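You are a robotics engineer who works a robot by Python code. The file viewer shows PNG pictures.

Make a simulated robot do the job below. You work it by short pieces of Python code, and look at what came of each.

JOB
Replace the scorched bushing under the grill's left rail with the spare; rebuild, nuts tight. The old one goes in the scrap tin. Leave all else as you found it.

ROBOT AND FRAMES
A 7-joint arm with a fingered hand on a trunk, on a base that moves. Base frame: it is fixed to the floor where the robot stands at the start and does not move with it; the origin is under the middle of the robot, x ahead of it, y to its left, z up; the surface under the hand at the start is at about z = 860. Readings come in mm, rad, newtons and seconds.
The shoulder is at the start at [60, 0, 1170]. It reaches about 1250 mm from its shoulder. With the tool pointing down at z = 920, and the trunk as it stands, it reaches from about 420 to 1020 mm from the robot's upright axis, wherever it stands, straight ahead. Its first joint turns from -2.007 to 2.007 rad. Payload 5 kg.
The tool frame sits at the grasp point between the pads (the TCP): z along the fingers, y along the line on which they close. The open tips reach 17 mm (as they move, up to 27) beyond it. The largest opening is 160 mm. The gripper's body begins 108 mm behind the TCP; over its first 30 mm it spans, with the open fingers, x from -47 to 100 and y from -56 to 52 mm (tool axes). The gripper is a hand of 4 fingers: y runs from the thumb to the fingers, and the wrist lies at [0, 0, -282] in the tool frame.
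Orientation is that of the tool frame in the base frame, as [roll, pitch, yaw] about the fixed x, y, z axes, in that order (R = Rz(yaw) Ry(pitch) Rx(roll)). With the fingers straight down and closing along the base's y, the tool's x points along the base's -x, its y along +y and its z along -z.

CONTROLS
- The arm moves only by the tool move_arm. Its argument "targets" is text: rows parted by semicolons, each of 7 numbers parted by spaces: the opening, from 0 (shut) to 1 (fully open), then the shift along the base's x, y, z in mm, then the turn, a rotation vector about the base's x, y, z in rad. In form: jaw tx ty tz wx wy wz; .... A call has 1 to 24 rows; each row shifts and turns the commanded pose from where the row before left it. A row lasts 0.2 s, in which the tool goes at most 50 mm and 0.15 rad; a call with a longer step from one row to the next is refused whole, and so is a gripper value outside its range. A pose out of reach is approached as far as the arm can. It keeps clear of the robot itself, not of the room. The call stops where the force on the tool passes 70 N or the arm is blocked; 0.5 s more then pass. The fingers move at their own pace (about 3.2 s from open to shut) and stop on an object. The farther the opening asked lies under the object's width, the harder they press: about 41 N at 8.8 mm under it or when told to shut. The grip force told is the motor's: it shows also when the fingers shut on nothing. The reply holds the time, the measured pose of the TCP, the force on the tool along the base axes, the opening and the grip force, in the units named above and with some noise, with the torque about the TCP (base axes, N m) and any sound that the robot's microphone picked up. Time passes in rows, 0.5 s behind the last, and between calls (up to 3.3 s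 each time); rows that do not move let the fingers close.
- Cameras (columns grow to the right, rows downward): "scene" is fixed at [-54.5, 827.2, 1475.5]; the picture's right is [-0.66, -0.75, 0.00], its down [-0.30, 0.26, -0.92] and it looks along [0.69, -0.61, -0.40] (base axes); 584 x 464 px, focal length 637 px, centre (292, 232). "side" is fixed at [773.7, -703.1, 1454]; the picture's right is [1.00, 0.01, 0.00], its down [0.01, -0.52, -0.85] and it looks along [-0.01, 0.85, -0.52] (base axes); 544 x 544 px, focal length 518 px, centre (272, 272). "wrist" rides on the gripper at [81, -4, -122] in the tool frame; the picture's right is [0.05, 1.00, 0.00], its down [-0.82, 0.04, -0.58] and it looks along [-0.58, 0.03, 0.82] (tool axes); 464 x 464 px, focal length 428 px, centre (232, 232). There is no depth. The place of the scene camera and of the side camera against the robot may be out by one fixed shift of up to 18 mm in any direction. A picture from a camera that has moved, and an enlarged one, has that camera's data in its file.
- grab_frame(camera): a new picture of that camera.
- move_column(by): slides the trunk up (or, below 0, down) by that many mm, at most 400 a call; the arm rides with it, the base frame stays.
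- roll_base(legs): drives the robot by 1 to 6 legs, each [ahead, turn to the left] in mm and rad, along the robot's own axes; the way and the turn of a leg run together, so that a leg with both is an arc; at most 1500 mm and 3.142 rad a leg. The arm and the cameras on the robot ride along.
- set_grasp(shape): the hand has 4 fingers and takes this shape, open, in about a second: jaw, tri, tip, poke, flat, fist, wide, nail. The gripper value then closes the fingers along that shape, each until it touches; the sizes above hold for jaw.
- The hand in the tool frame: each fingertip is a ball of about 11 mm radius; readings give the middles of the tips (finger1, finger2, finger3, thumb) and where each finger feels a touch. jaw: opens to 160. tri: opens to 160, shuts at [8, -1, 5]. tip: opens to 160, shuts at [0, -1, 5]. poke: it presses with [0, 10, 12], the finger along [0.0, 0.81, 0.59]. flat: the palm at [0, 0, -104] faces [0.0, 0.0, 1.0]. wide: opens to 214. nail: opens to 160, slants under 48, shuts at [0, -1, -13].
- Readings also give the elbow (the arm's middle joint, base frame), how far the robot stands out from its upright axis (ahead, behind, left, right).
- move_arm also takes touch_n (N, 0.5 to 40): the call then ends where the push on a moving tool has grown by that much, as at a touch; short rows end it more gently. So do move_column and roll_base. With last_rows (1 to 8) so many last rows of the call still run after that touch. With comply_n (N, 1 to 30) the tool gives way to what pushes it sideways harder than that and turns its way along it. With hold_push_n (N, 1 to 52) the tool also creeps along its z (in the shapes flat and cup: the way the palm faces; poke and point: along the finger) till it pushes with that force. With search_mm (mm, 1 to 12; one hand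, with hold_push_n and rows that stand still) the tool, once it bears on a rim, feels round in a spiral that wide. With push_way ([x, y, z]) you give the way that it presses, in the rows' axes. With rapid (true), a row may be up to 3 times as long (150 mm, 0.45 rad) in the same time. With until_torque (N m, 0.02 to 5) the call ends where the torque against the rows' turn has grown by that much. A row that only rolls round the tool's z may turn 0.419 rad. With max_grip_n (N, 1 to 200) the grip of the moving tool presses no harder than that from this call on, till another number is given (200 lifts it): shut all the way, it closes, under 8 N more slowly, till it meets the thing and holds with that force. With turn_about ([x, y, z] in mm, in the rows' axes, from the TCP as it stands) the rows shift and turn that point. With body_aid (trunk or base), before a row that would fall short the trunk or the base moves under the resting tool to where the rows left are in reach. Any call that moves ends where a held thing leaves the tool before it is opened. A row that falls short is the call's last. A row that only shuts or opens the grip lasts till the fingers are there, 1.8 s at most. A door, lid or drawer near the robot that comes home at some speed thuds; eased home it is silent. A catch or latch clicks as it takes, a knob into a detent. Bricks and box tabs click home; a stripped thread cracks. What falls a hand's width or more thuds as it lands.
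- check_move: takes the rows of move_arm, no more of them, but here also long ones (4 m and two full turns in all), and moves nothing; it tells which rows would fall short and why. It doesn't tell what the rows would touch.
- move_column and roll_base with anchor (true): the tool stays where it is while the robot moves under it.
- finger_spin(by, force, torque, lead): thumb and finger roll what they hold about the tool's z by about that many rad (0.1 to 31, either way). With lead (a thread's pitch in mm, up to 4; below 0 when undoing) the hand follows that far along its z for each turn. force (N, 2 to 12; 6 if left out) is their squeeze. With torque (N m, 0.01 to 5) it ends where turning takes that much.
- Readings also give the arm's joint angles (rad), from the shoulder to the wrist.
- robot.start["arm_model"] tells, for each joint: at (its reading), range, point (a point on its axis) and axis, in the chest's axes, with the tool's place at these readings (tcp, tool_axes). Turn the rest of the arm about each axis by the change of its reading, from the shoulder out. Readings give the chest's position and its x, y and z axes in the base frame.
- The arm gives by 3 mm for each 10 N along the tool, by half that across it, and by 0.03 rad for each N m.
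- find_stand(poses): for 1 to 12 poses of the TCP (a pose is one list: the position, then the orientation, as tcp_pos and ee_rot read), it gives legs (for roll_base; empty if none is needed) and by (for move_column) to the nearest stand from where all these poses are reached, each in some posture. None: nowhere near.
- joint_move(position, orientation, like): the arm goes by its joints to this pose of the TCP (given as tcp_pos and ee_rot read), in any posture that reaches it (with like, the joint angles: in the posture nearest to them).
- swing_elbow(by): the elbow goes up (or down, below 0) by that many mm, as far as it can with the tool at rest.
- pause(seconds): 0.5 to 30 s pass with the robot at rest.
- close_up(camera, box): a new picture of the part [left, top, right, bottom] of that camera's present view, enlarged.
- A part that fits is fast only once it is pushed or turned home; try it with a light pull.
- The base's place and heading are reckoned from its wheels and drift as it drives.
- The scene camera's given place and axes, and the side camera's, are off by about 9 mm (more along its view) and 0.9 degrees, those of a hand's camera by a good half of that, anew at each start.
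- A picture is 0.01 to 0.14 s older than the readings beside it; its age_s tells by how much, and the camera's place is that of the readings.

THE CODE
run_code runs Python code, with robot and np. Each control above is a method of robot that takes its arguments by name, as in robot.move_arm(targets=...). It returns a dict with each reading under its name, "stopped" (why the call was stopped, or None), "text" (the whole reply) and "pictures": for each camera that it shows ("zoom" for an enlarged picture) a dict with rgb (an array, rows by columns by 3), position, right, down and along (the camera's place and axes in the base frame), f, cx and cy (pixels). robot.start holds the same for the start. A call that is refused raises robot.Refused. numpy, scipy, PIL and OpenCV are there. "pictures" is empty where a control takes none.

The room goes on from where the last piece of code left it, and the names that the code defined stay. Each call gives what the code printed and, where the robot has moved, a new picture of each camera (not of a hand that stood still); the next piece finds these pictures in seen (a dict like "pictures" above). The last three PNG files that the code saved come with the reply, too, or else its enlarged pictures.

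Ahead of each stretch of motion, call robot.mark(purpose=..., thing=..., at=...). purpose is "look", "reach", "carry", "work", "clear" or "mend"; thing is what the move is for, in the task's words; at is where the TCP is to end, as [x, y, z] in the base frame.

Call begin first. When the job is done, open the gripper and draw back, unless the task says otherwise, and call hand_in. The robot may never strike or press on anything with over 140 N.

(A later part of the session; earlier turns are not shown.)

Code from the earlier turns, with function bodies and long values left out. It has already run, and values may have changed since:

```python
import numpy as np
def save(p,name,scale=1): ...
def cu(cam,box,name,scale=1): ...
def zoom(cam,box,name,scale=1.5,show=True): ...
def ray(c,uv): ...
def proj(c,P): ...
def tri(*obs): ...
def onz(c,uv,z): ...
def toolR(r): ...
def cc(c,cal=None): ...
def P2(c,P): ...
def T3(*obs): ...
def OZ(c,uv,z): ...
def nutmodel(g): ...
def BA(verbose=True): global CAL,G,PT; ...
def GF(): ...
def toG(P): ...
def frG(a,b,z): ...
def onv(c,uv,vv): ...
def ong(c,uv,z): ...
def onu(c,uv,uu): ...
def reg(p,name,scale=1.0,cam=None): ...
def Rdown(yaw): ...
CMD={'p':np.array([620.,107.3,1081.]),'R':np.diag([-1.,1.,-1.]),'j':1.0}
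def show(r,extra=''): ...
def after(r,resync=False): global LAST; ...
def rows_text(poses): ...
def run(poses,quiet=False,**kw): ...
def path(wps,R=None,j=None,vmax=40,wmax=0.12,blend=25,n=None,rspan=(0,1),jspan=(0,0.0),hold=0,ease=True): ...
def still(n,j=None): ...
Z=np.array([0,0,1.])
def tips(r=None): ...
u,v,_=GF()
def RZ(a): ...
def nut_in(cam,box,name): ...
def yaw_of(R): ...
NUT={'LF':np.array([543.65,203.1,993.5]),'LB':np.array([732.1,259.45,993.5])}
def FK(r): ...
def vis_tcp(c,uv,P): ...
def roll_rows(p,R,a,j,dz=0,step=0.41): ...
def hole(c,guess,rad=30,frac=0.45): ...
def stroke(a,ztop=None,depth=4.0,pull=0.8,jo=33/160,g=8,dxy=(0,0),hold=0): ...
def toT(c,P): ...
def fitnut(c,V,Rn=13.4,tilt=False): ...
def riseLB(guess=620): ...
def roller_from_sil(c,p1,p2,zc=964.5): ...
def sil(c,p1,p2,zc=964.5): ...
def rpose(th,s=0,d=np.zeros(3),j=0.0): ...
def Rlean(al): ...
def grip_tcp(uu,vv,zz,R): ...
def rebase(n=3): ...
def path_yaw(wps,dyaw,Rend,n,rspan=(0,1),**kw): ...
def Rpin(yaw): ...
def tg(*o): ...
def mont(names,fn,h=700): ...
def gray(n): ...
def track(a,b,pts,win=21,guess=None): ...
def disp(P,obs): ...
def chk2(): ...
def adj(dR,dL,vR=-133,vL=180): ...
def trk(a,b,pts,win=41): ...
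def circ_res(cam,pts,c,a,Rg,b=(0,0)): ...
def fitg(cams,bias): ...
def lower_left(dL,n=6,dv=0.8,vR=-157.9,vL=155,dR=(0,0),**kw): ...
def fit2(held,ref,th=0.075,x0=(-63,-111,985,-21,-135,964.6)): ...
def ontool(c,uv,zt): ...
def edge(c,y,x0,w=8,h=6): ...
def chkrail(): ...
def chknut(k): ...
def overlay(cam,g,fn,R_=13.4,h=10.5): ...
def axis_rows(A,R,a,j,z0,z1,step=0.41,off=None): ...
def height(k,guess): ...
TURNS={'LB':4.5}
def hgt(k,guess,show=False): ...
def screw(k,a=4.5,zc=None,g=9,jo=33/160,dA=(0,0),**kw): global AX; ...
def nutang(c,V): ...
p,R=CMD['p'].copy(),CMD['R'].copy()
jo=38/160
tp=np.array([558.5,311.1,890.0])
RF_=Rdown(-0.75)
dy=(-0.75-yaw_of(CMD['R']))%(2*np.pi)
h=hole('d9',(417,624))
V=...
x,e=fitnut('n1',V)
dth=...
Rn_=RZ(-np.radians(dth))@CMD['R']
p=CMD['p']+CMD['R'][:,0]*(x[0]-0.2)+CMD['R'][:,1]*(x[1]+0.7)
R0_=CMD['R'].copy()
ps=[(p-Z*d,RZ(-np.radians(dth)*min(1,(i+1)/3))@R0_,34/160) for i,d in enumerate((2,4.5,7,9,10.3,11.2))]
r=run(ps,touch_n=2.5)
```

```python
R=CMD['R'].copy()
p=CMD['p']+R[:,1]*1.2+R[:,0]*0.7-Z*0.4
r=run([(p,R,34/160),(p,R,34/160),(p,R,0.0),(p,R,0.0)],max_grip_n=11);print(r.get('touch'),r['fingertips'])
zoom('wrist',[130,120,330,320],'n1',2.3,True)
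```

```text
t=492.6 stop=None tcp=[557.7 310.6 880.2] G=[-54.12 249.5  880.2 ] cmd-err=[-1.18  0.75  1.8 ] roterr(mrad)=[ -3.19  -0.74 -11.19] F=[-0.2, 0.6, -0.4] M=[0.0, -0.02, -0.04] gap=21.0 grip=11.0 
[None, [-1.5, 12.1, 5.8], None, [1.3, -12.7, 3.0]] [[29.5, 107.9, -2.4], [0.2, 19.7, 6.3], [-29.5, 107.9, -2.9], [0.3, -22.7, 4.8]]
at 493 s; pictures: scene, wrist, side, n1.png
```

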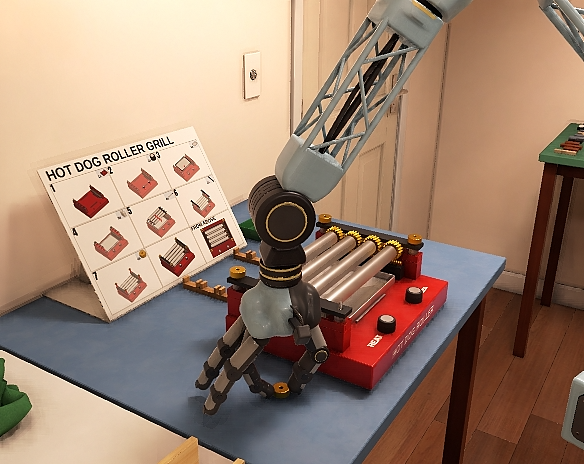

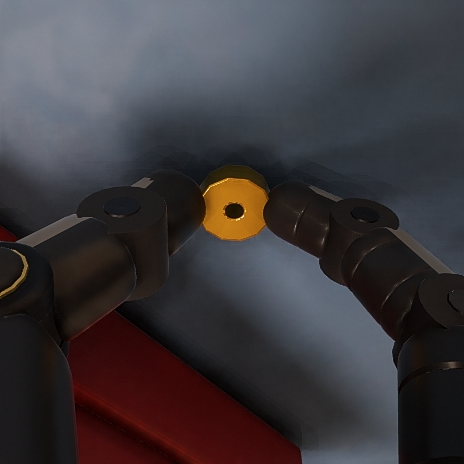

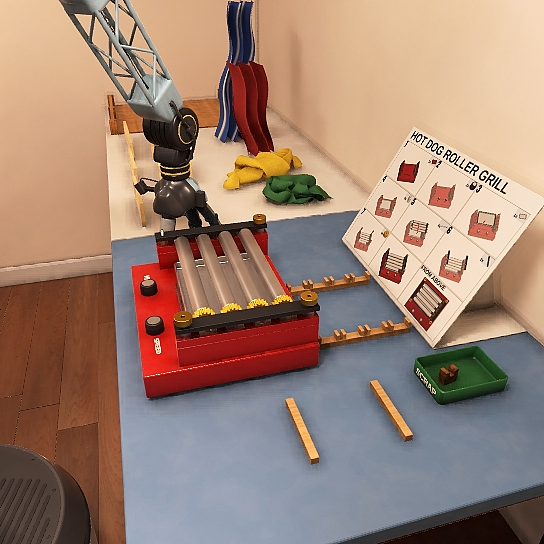

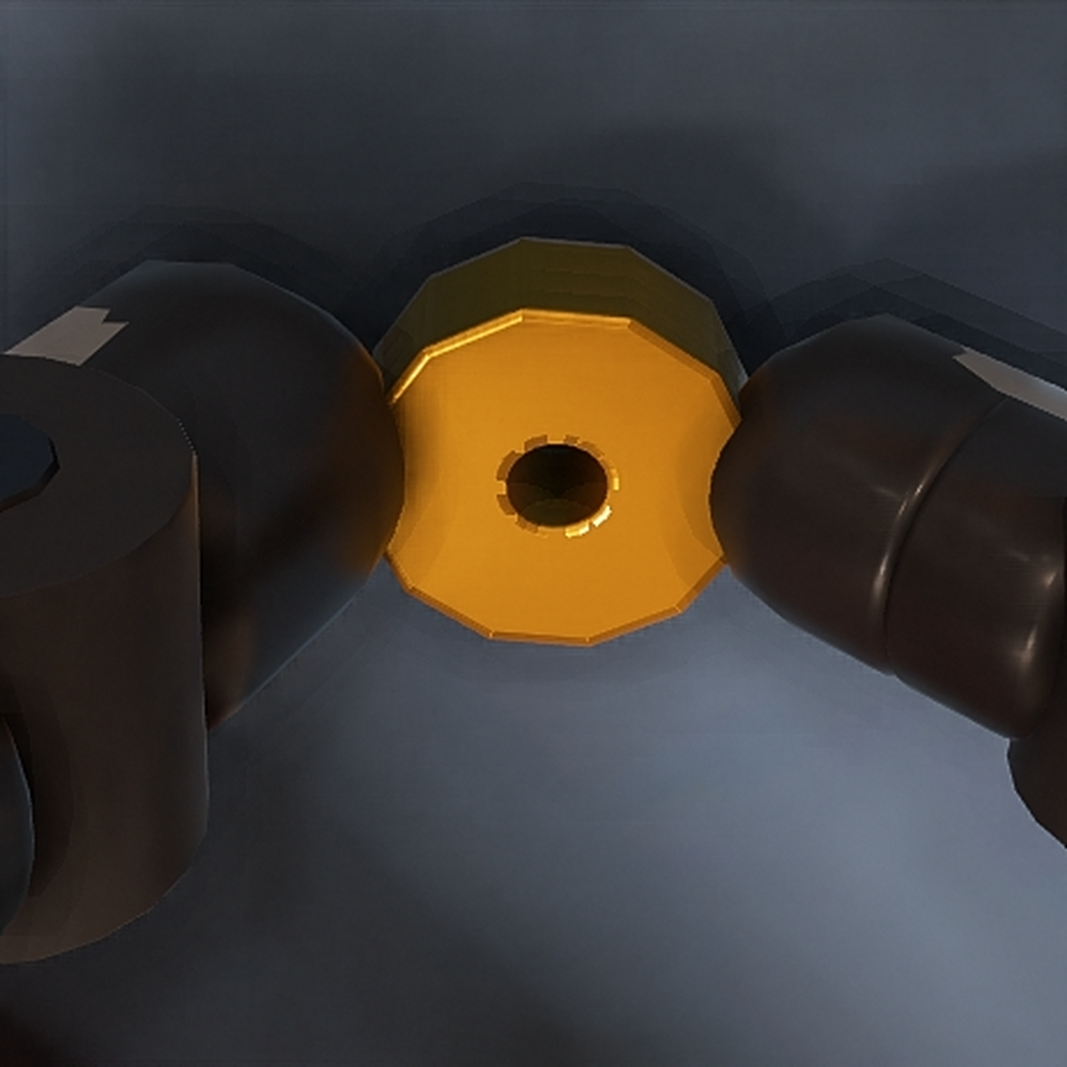

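```python
R14=Rdown(1.35)
tp=NUT['LF'].copy();tp[2]=1013.3
tp=tp+R14[:,1]*1.8
robot.mark(purpose='carry',thing='front nut',at=[NUT['LF'][0],NUT['LF'][1],1003.0])
p0=CMD['p'].copy()
ps=path([p0+Z*150+v*3,tp+Z*16,tp],R=R14,n=19,blend=40,rspan=(0.12,0.93))
ps=[(p0+Z*3,CMD['R'],0.0)]+ps
print([(*toG(q[0]).round().astype(int).tolist(),round(float(yaw_of(q[1])),2)) for q in ps])
r=run(ps);print(r.get('touch'),r['joint angles'])
chknut('LF')
```

```text
[(-53, 248, 881, -0.42), (-53, 249, 884, -0.42), (-53, 249, 896, -0.42), (-53, 249, 911, -0.41), (-53, 249, 926, -0.28), (-53, 250, 941, -0.15), (-53, 250, 956, -0.02), (-53, 250, 971, 0.1), (-53, 251, 985, 0.23), (-54, 250, 1000, 0.36), (-56, 245, 1014, 0.48), (-61, 235, 1024, 0.61), (-67, 223, 1028, 0.74), (-73, 209, 1029, 0.87), (-79, 196, 1029, 0.99), (-86, 182, 1029, 1.12), (-92, 169, 1028, 1.25), (-98, 156, 1026, 1.35), (-100, 151, 1018, 1.35), (-100, 151, 1013, 1.35)]
t=497.1 stop=None tcp=[ 540.5  202.7 1014.7] G=[-101.51  151.05 1014.7 ] cmd-err=[-1.39 -0.79  1.4 ] roterr(mrad)=[ -3.06   0.09 -10.41] F=[0.7, 0.0, 0.3] M=[0.0, -0.02, -0.02] gap=21.0 grip=11.3 
[None, [-0.8, 11.7, 5.2], None, [0.8, -12.3, 4.4]] [0.489, 0.592, 1.105, 2.14, -0.724, 0.857, -1.847]
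at 497 s; pictures: scene, wrist, side, n1.png, c1.png, c4.png
```

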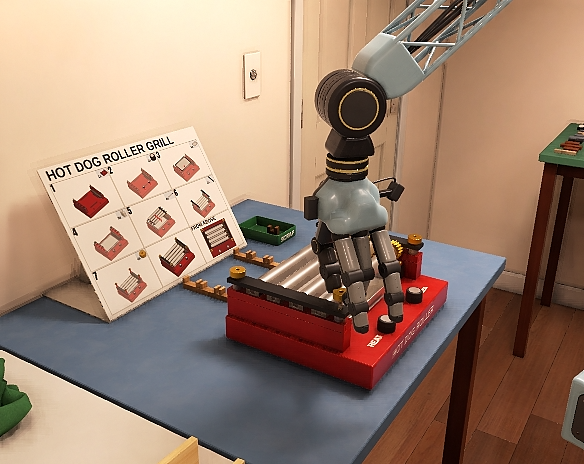

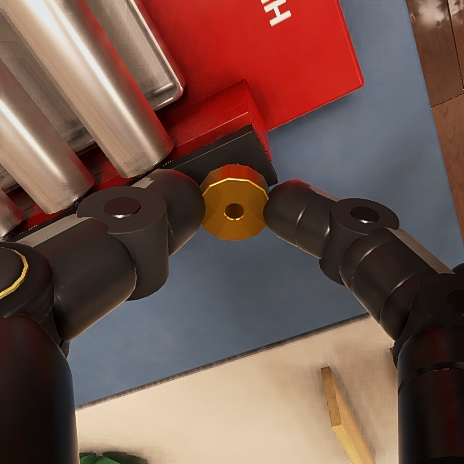

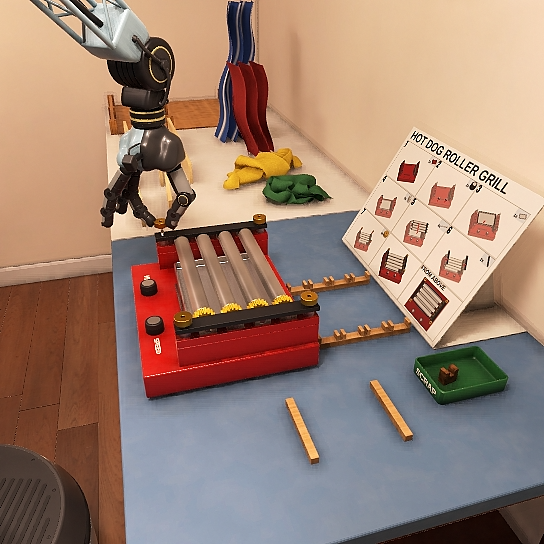

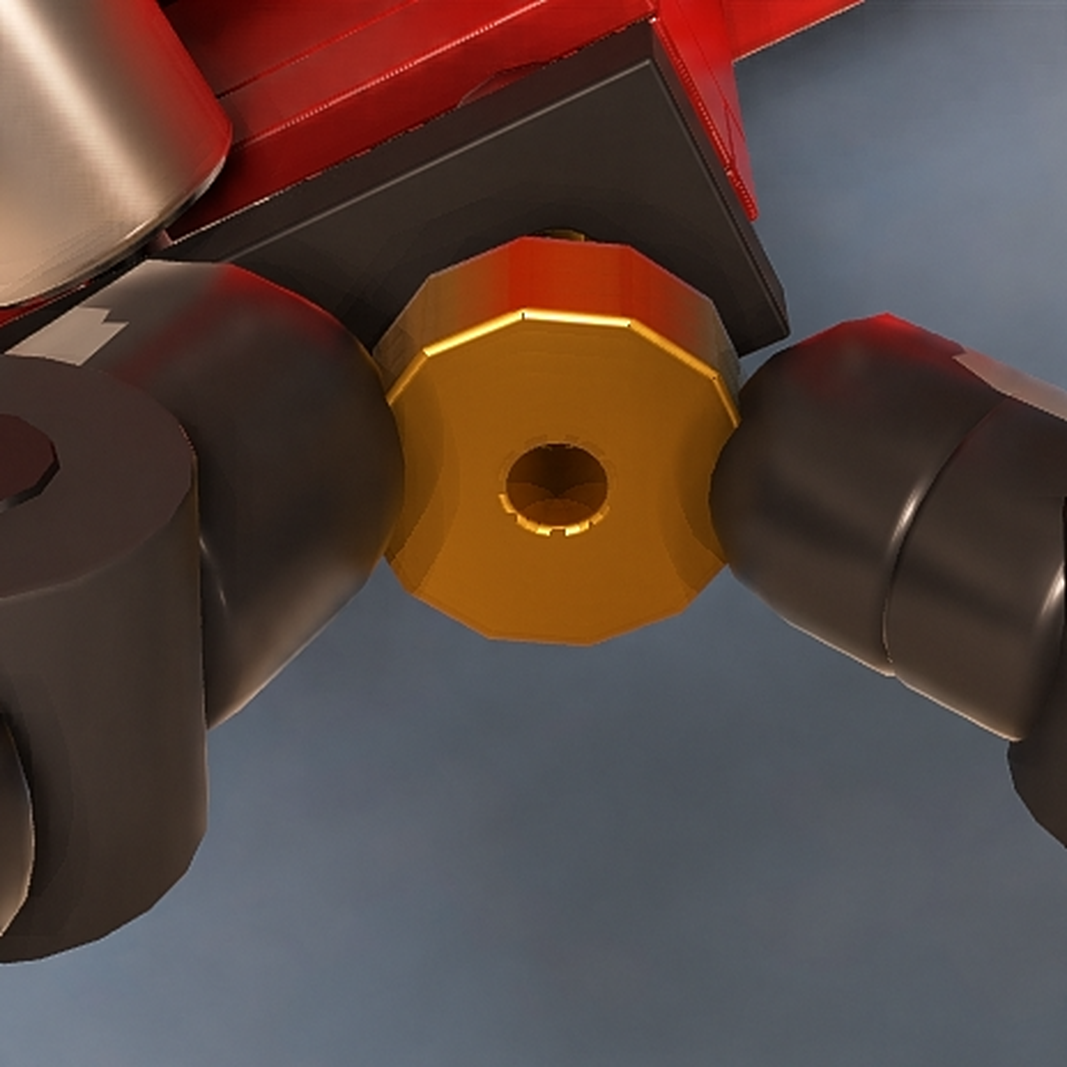

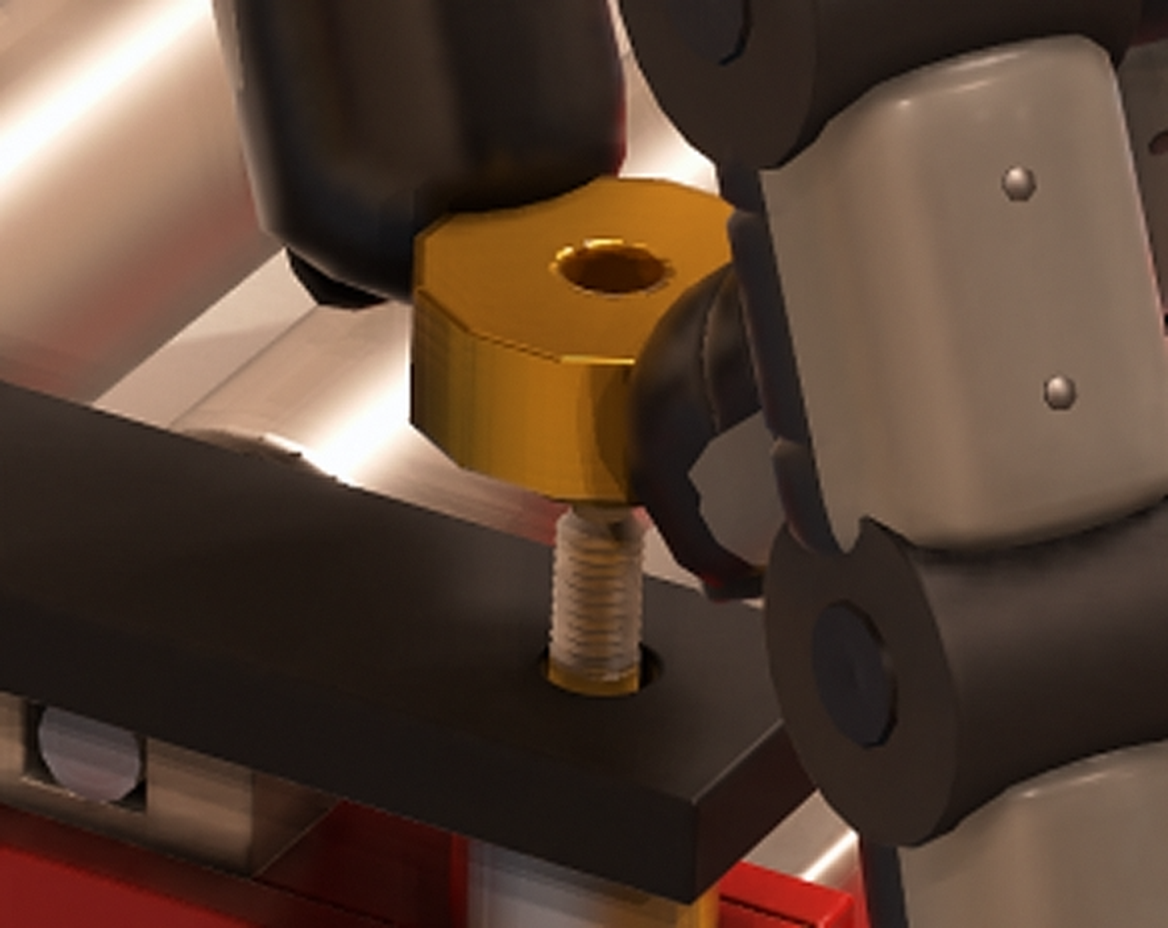

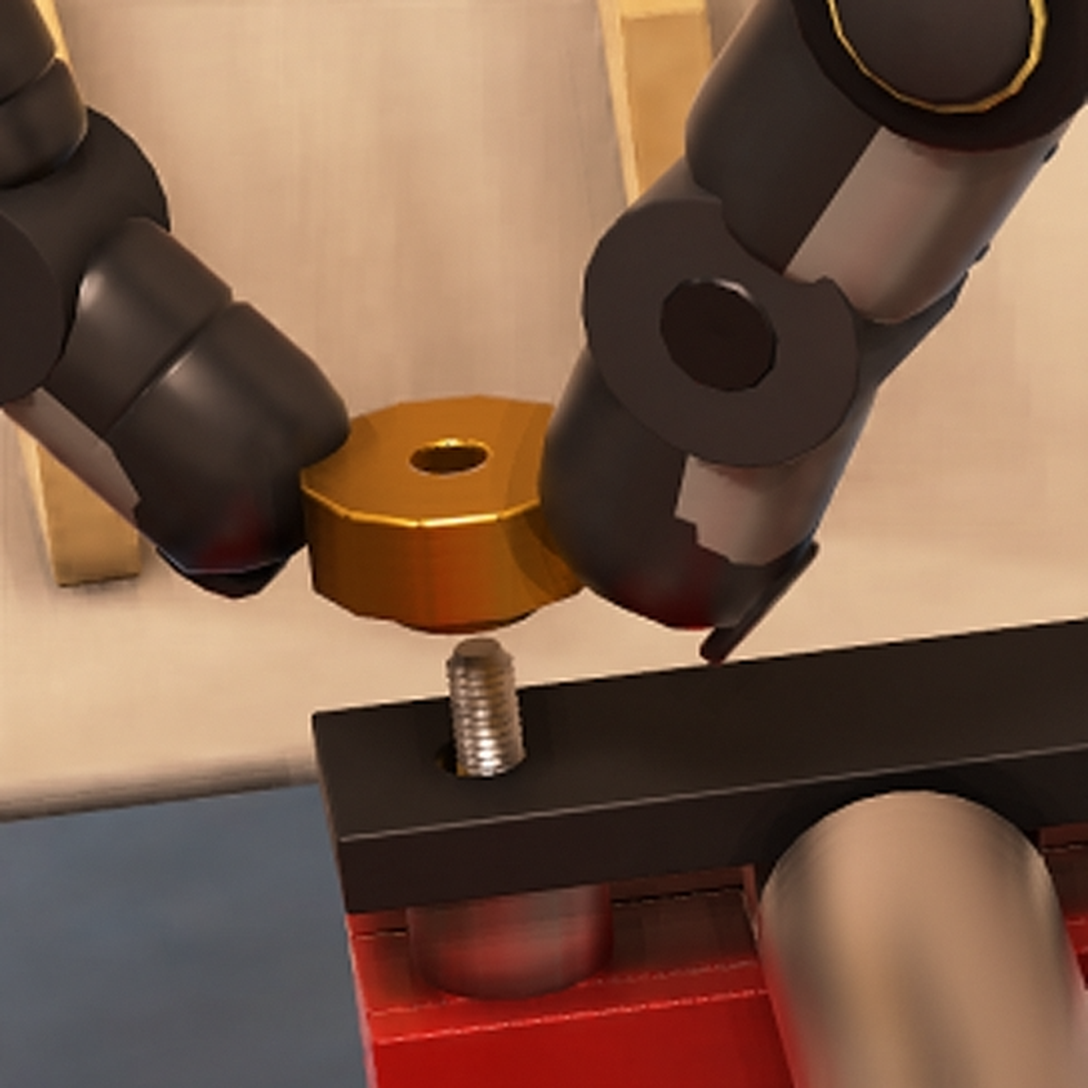

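```python
ST=tg(('c1',(600,509)),('c4',(480,647)));g=tg(('c1',(614,268)),('c4',(449,458)));d=ST[0]-g[0];print(ST,g,d)
assert np.abs(d[:2]).max()<3
robot.mark(purpose='work',thing='front nut',at=[NUT['LF'][0],NUT['LF'][1],1001.0])
R=CMD['R'].copy()
p=CMD['p']+u*d[0]+v*d[1]
ps=[(p-Z*dz,R,0.0) for dz in (1.0,2.0)]
r=run(ps)
chknut('LF')
```

```text
(array([-98.19, 150.37, 990.43]), np.float64(0.15)) (array([ -98.8 ,  151.07, 1008.9 ]), np.float64(0.09)) [  0.61  -0.7  -18.47]
t=497.8 stop=None tcp=[ 542.2  202.4 1012.2] G=[ -99.97  150.27 1012.2 ] cmd-err=[-0.48 -0.6   0.9 ] roterr(mrad)=[ -2.57   2.23 -11.41] F=[0.4, 0.0, -0.9] M=[0.02, 0.0, -0.01] gap=21.0 grip=11.3
at 498 s; pictures: scene, wrist, side, n1.png, c1.png, c4.png
```

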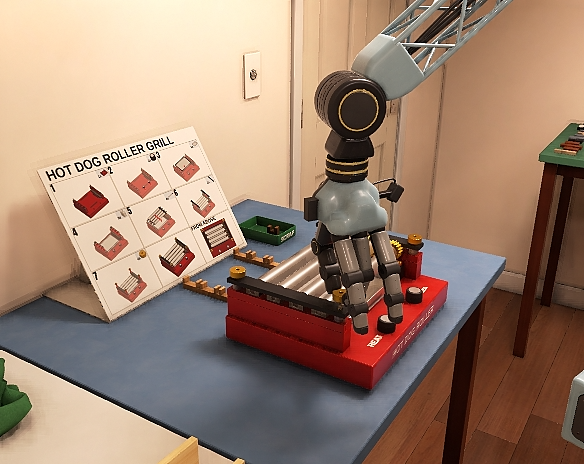

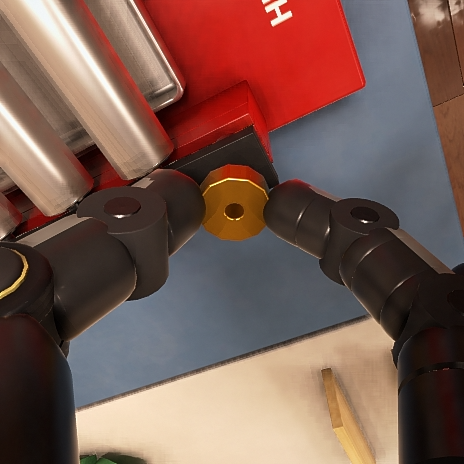

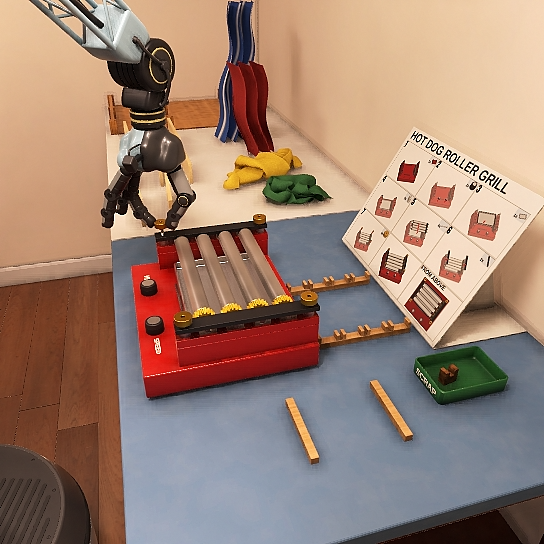

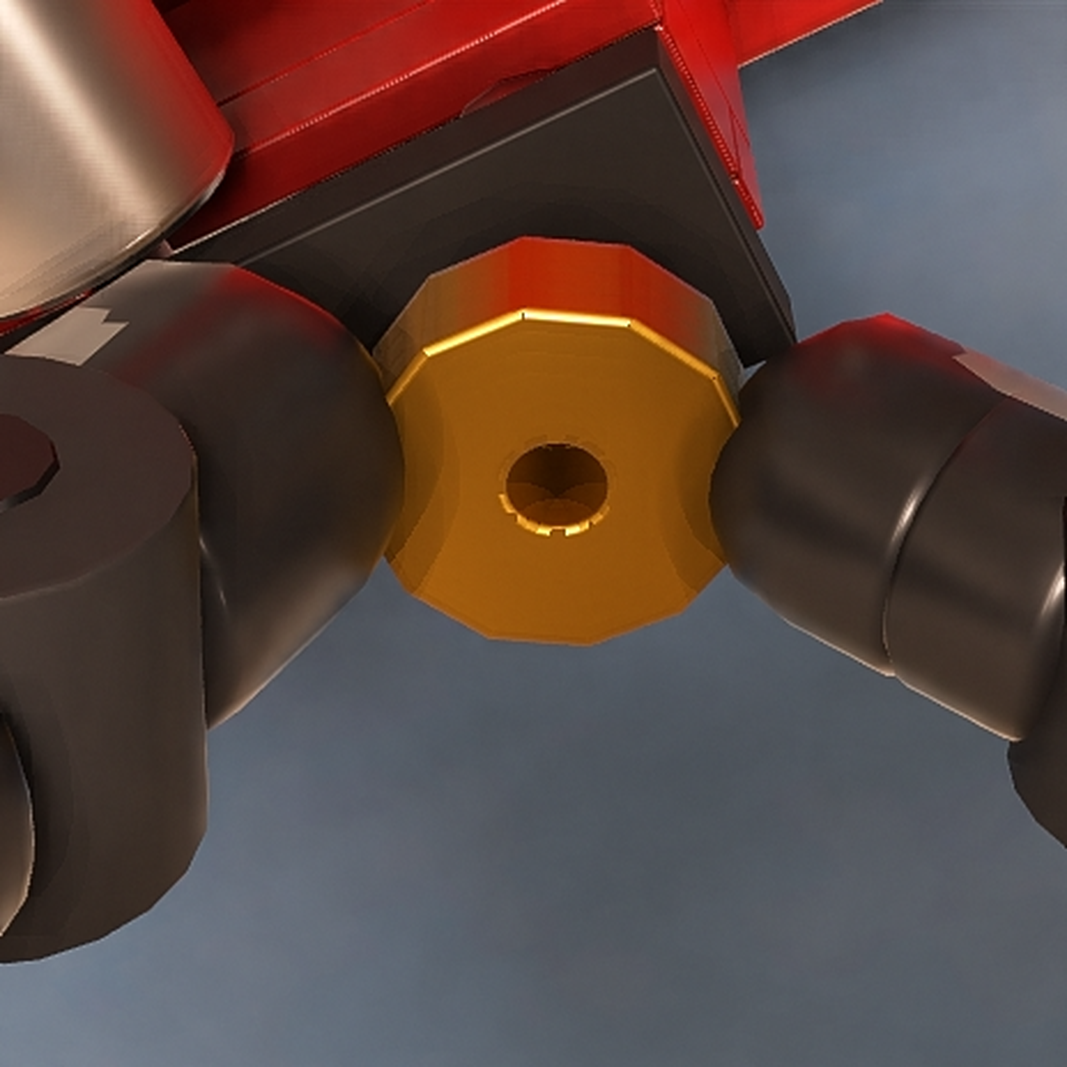

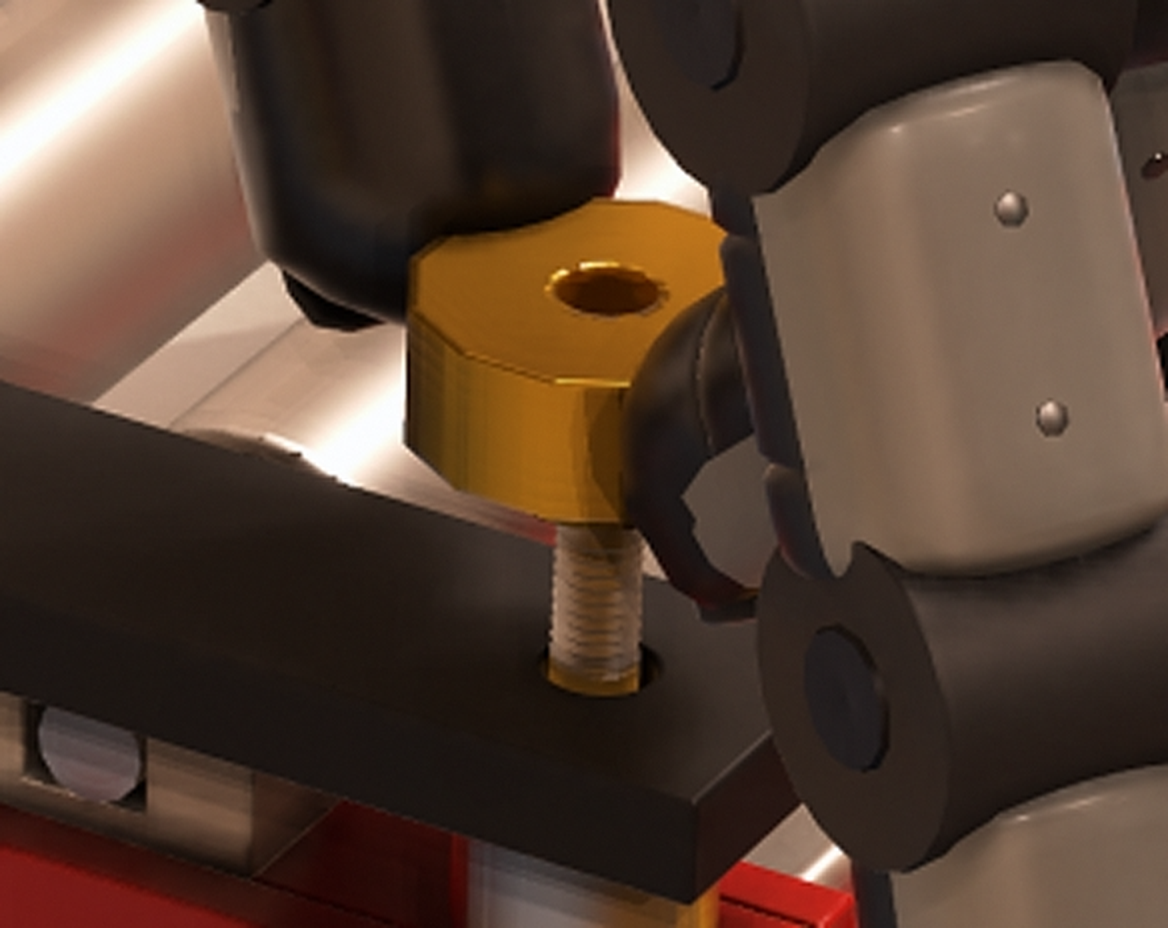

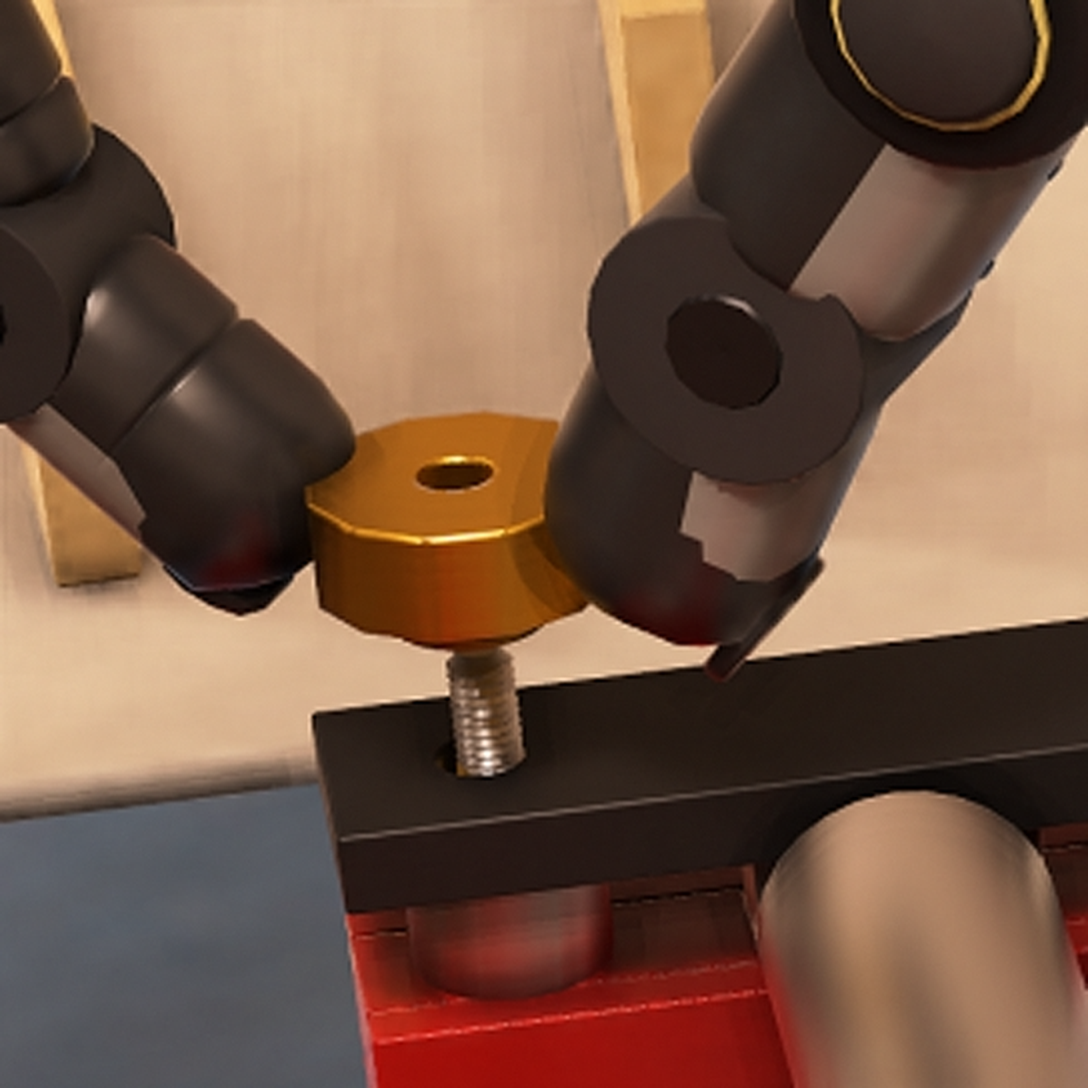

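```python
g=tg(('c1',(608,290)),('c4',(455,475)));d=ST[0]-g[0];print(g,d)
assert np.abs(d[:2]).max()<1.5
R=CMD['R'].copy()
p=CMD['p']+u*d[0]+v*d[1]
ps=[(p-Z*dz,R,0.0) for dz in (0.5,2,4,6,7.5,9,10,11)]
r=run(ps,touch_n=3);CMD['R']=R
chknut('LF')
```

```text
(array([ -98.46,  151.1 , 1007.17]), np.float64(0.09)) [  0.27  -0.73 -16.74]
t=499.6 stop=None tcp=[ 542.4  201.8 1002.5] G=[ -99.95  149.64 1002.5 ] cmd-err=[-0.75 -0.58  2.2 ] roterr(mrad)=[  1.89  -5.15 -10.41] F=[-0.2, -0.5, 2.4] M=[0.01, -0.01, -0.01] gap=21.1 grip=11.4
at 500 s; pictures: scene, wrist, side, n1.png, c1.png, c4.png
```

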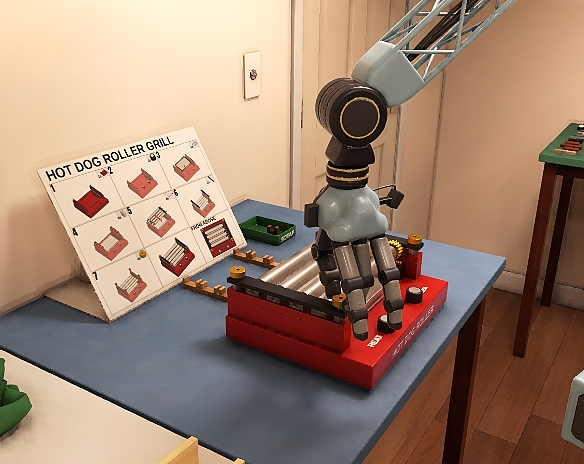

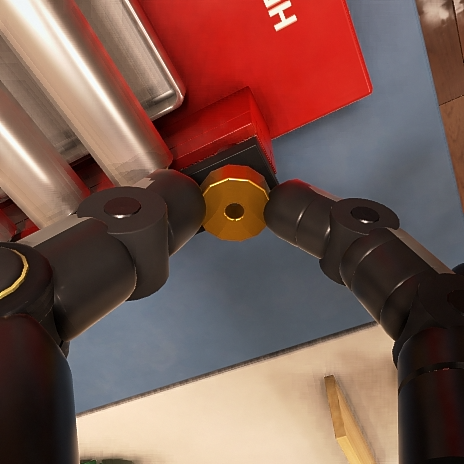

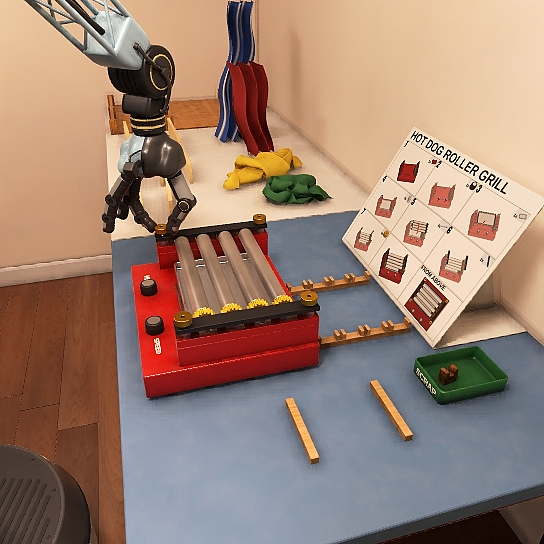

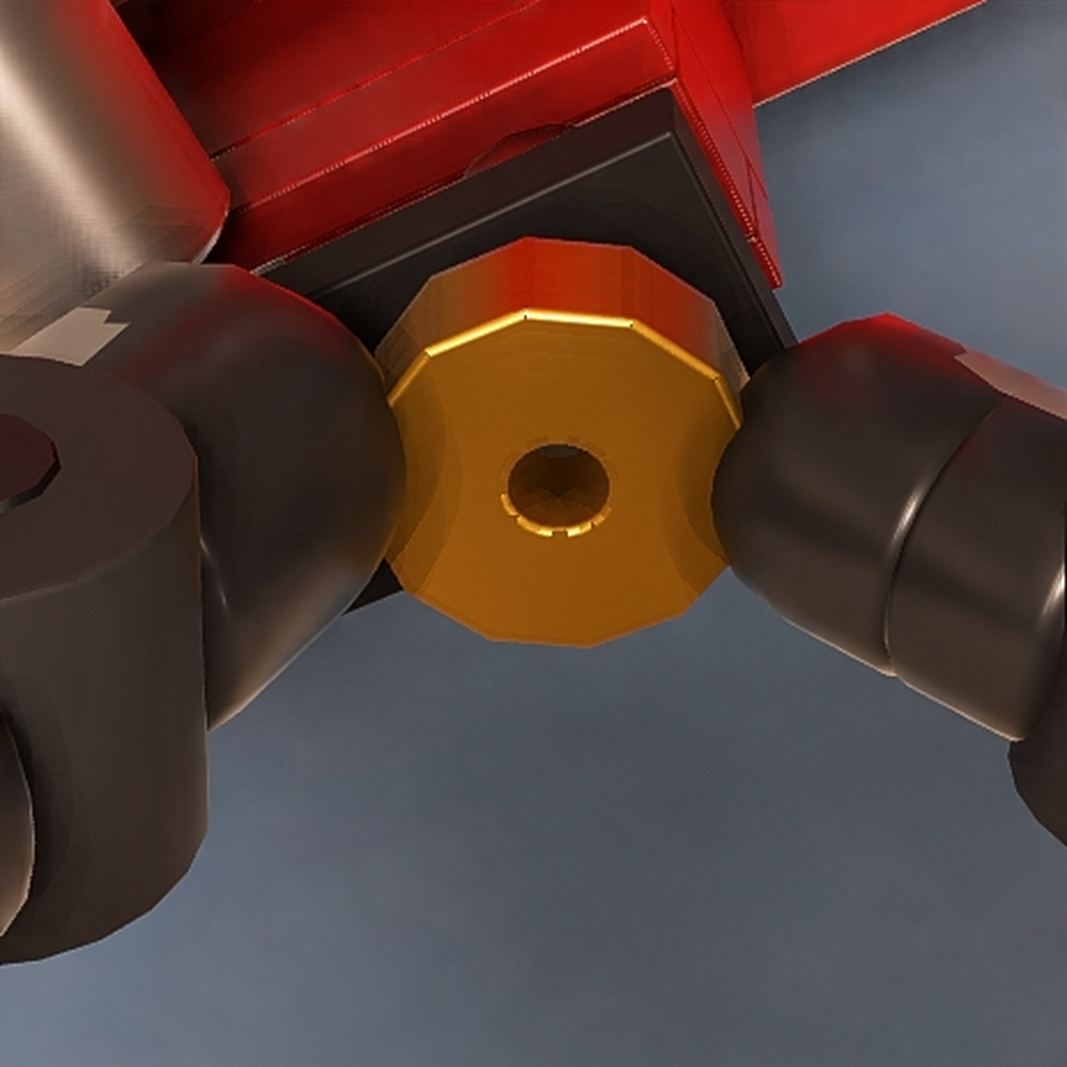

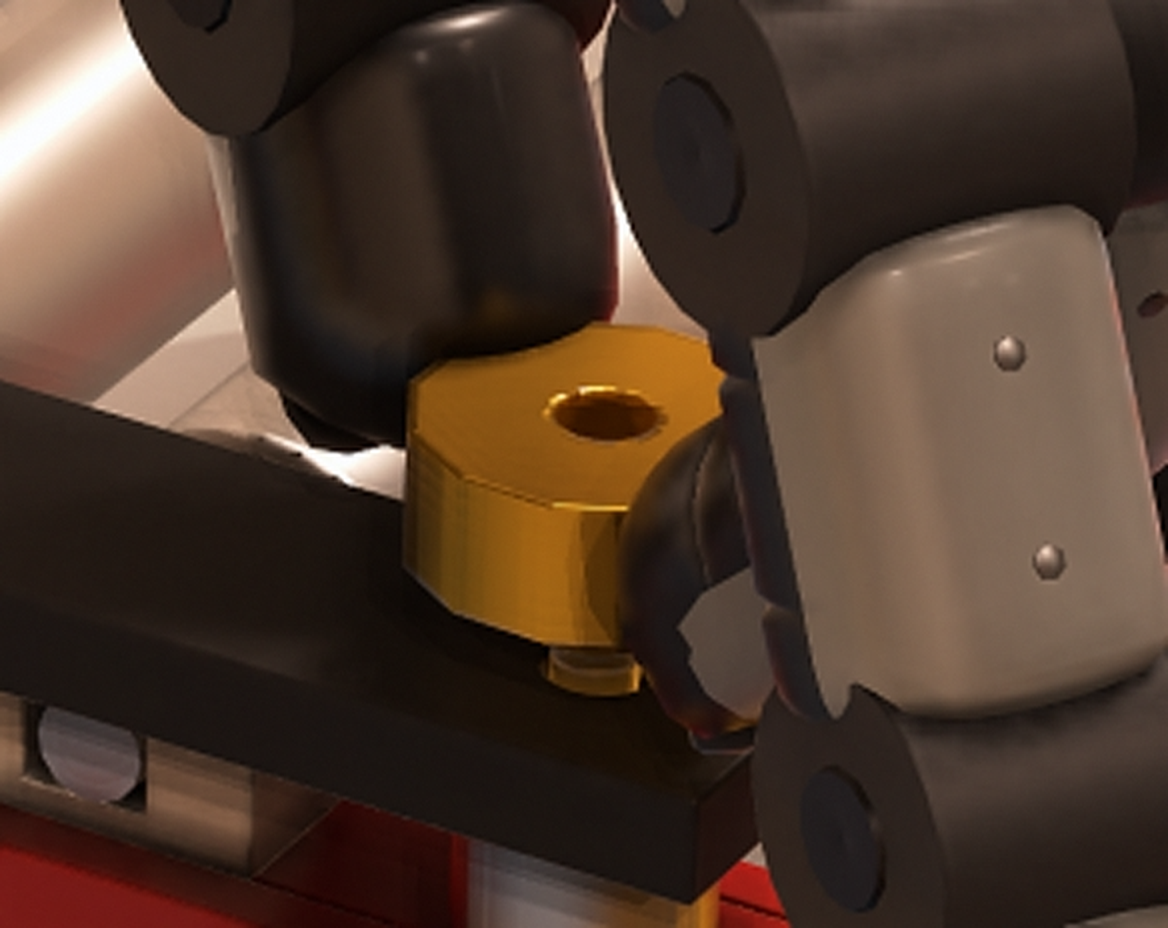

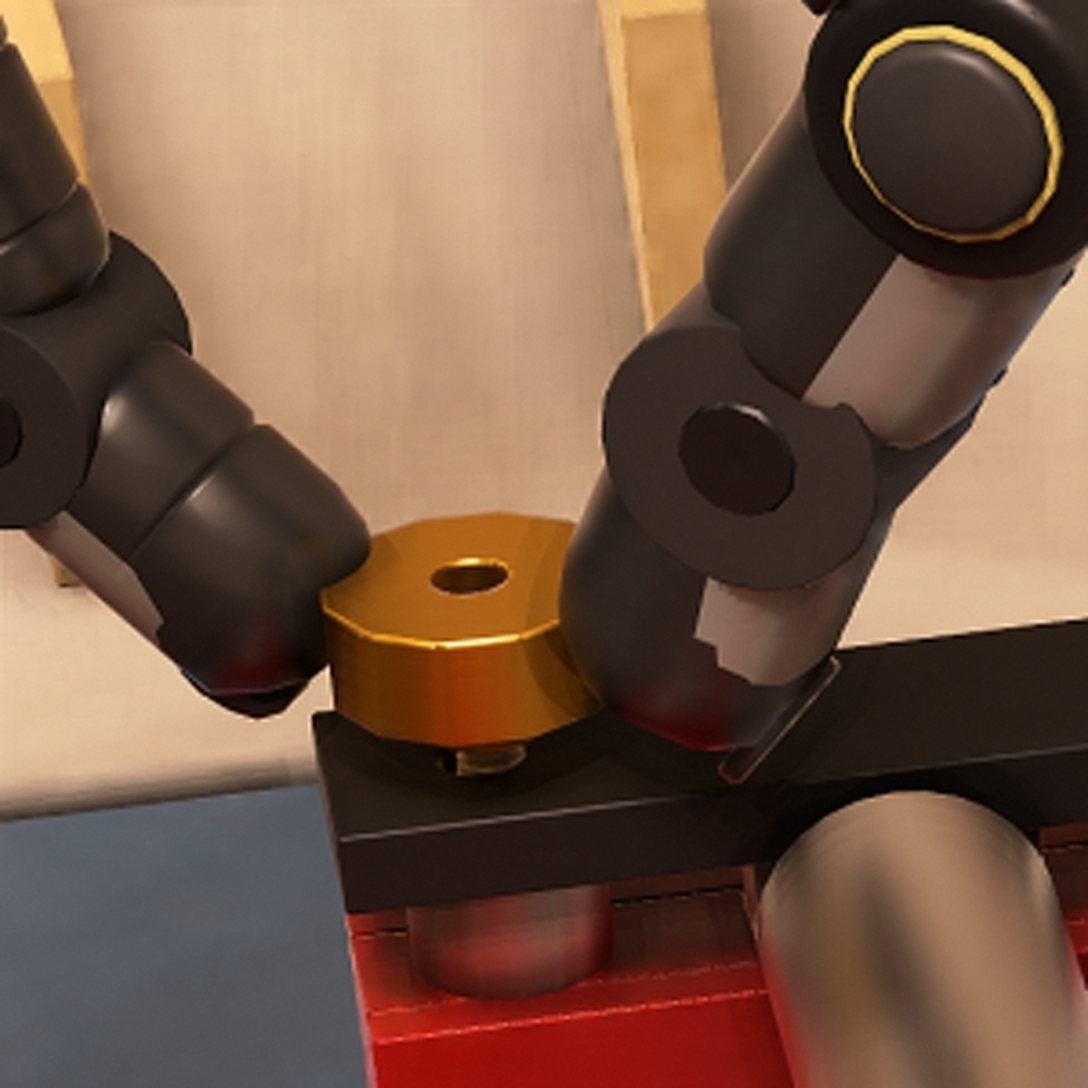

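```python
hgt('LF',(606,414))
OFF=np.array([0,-1.1,0.])
AX=CMD['p']+CMD['R']@OFF;z=CMD['p'][2]
ps=axis_rows(AX,CMD['R'],-4.5,0.0,z+0.2,z-0.3)
r=run(ps,max_grip_n=9);print(r.get('touch'),r['joint angles']);TURNS['LF']=4.5
zoom('wrist',[130,120,330,320],'n1',2.3,True)
zoom('scene',[315,280,365,320],'c1',2,True);zoom('side',[140,200,190,250],'c4',2,True)
```

```text
hole px [607.  419.1] -> [-98.35 149.98 996.96] [-98.59 150.45 997.24]
t=502.5 stop=None tcp=[ 543.6  200.7 1001.4] G=[ -99.12  148.24 1001.4 ] cmd-err=[-0.61 -0.34  1.4 ] roterr(mrad)=[ 3.63  2.95 -9.6 ] F=[-1.2, -0.2, 2.6] M=[-0.07, -0.01, 0.03] gap=20.6 grip=9.1 
[None, [-0.7, 11.3, 6.2], None, [1.3, -12.9, 3.9]] [-0.363, 0.349, 0.033, 2.143, -0.01, 0.649, 1.991]
at 503 s; pictures: scene, wrist, side, n1.png, c1.png, c4.png
```

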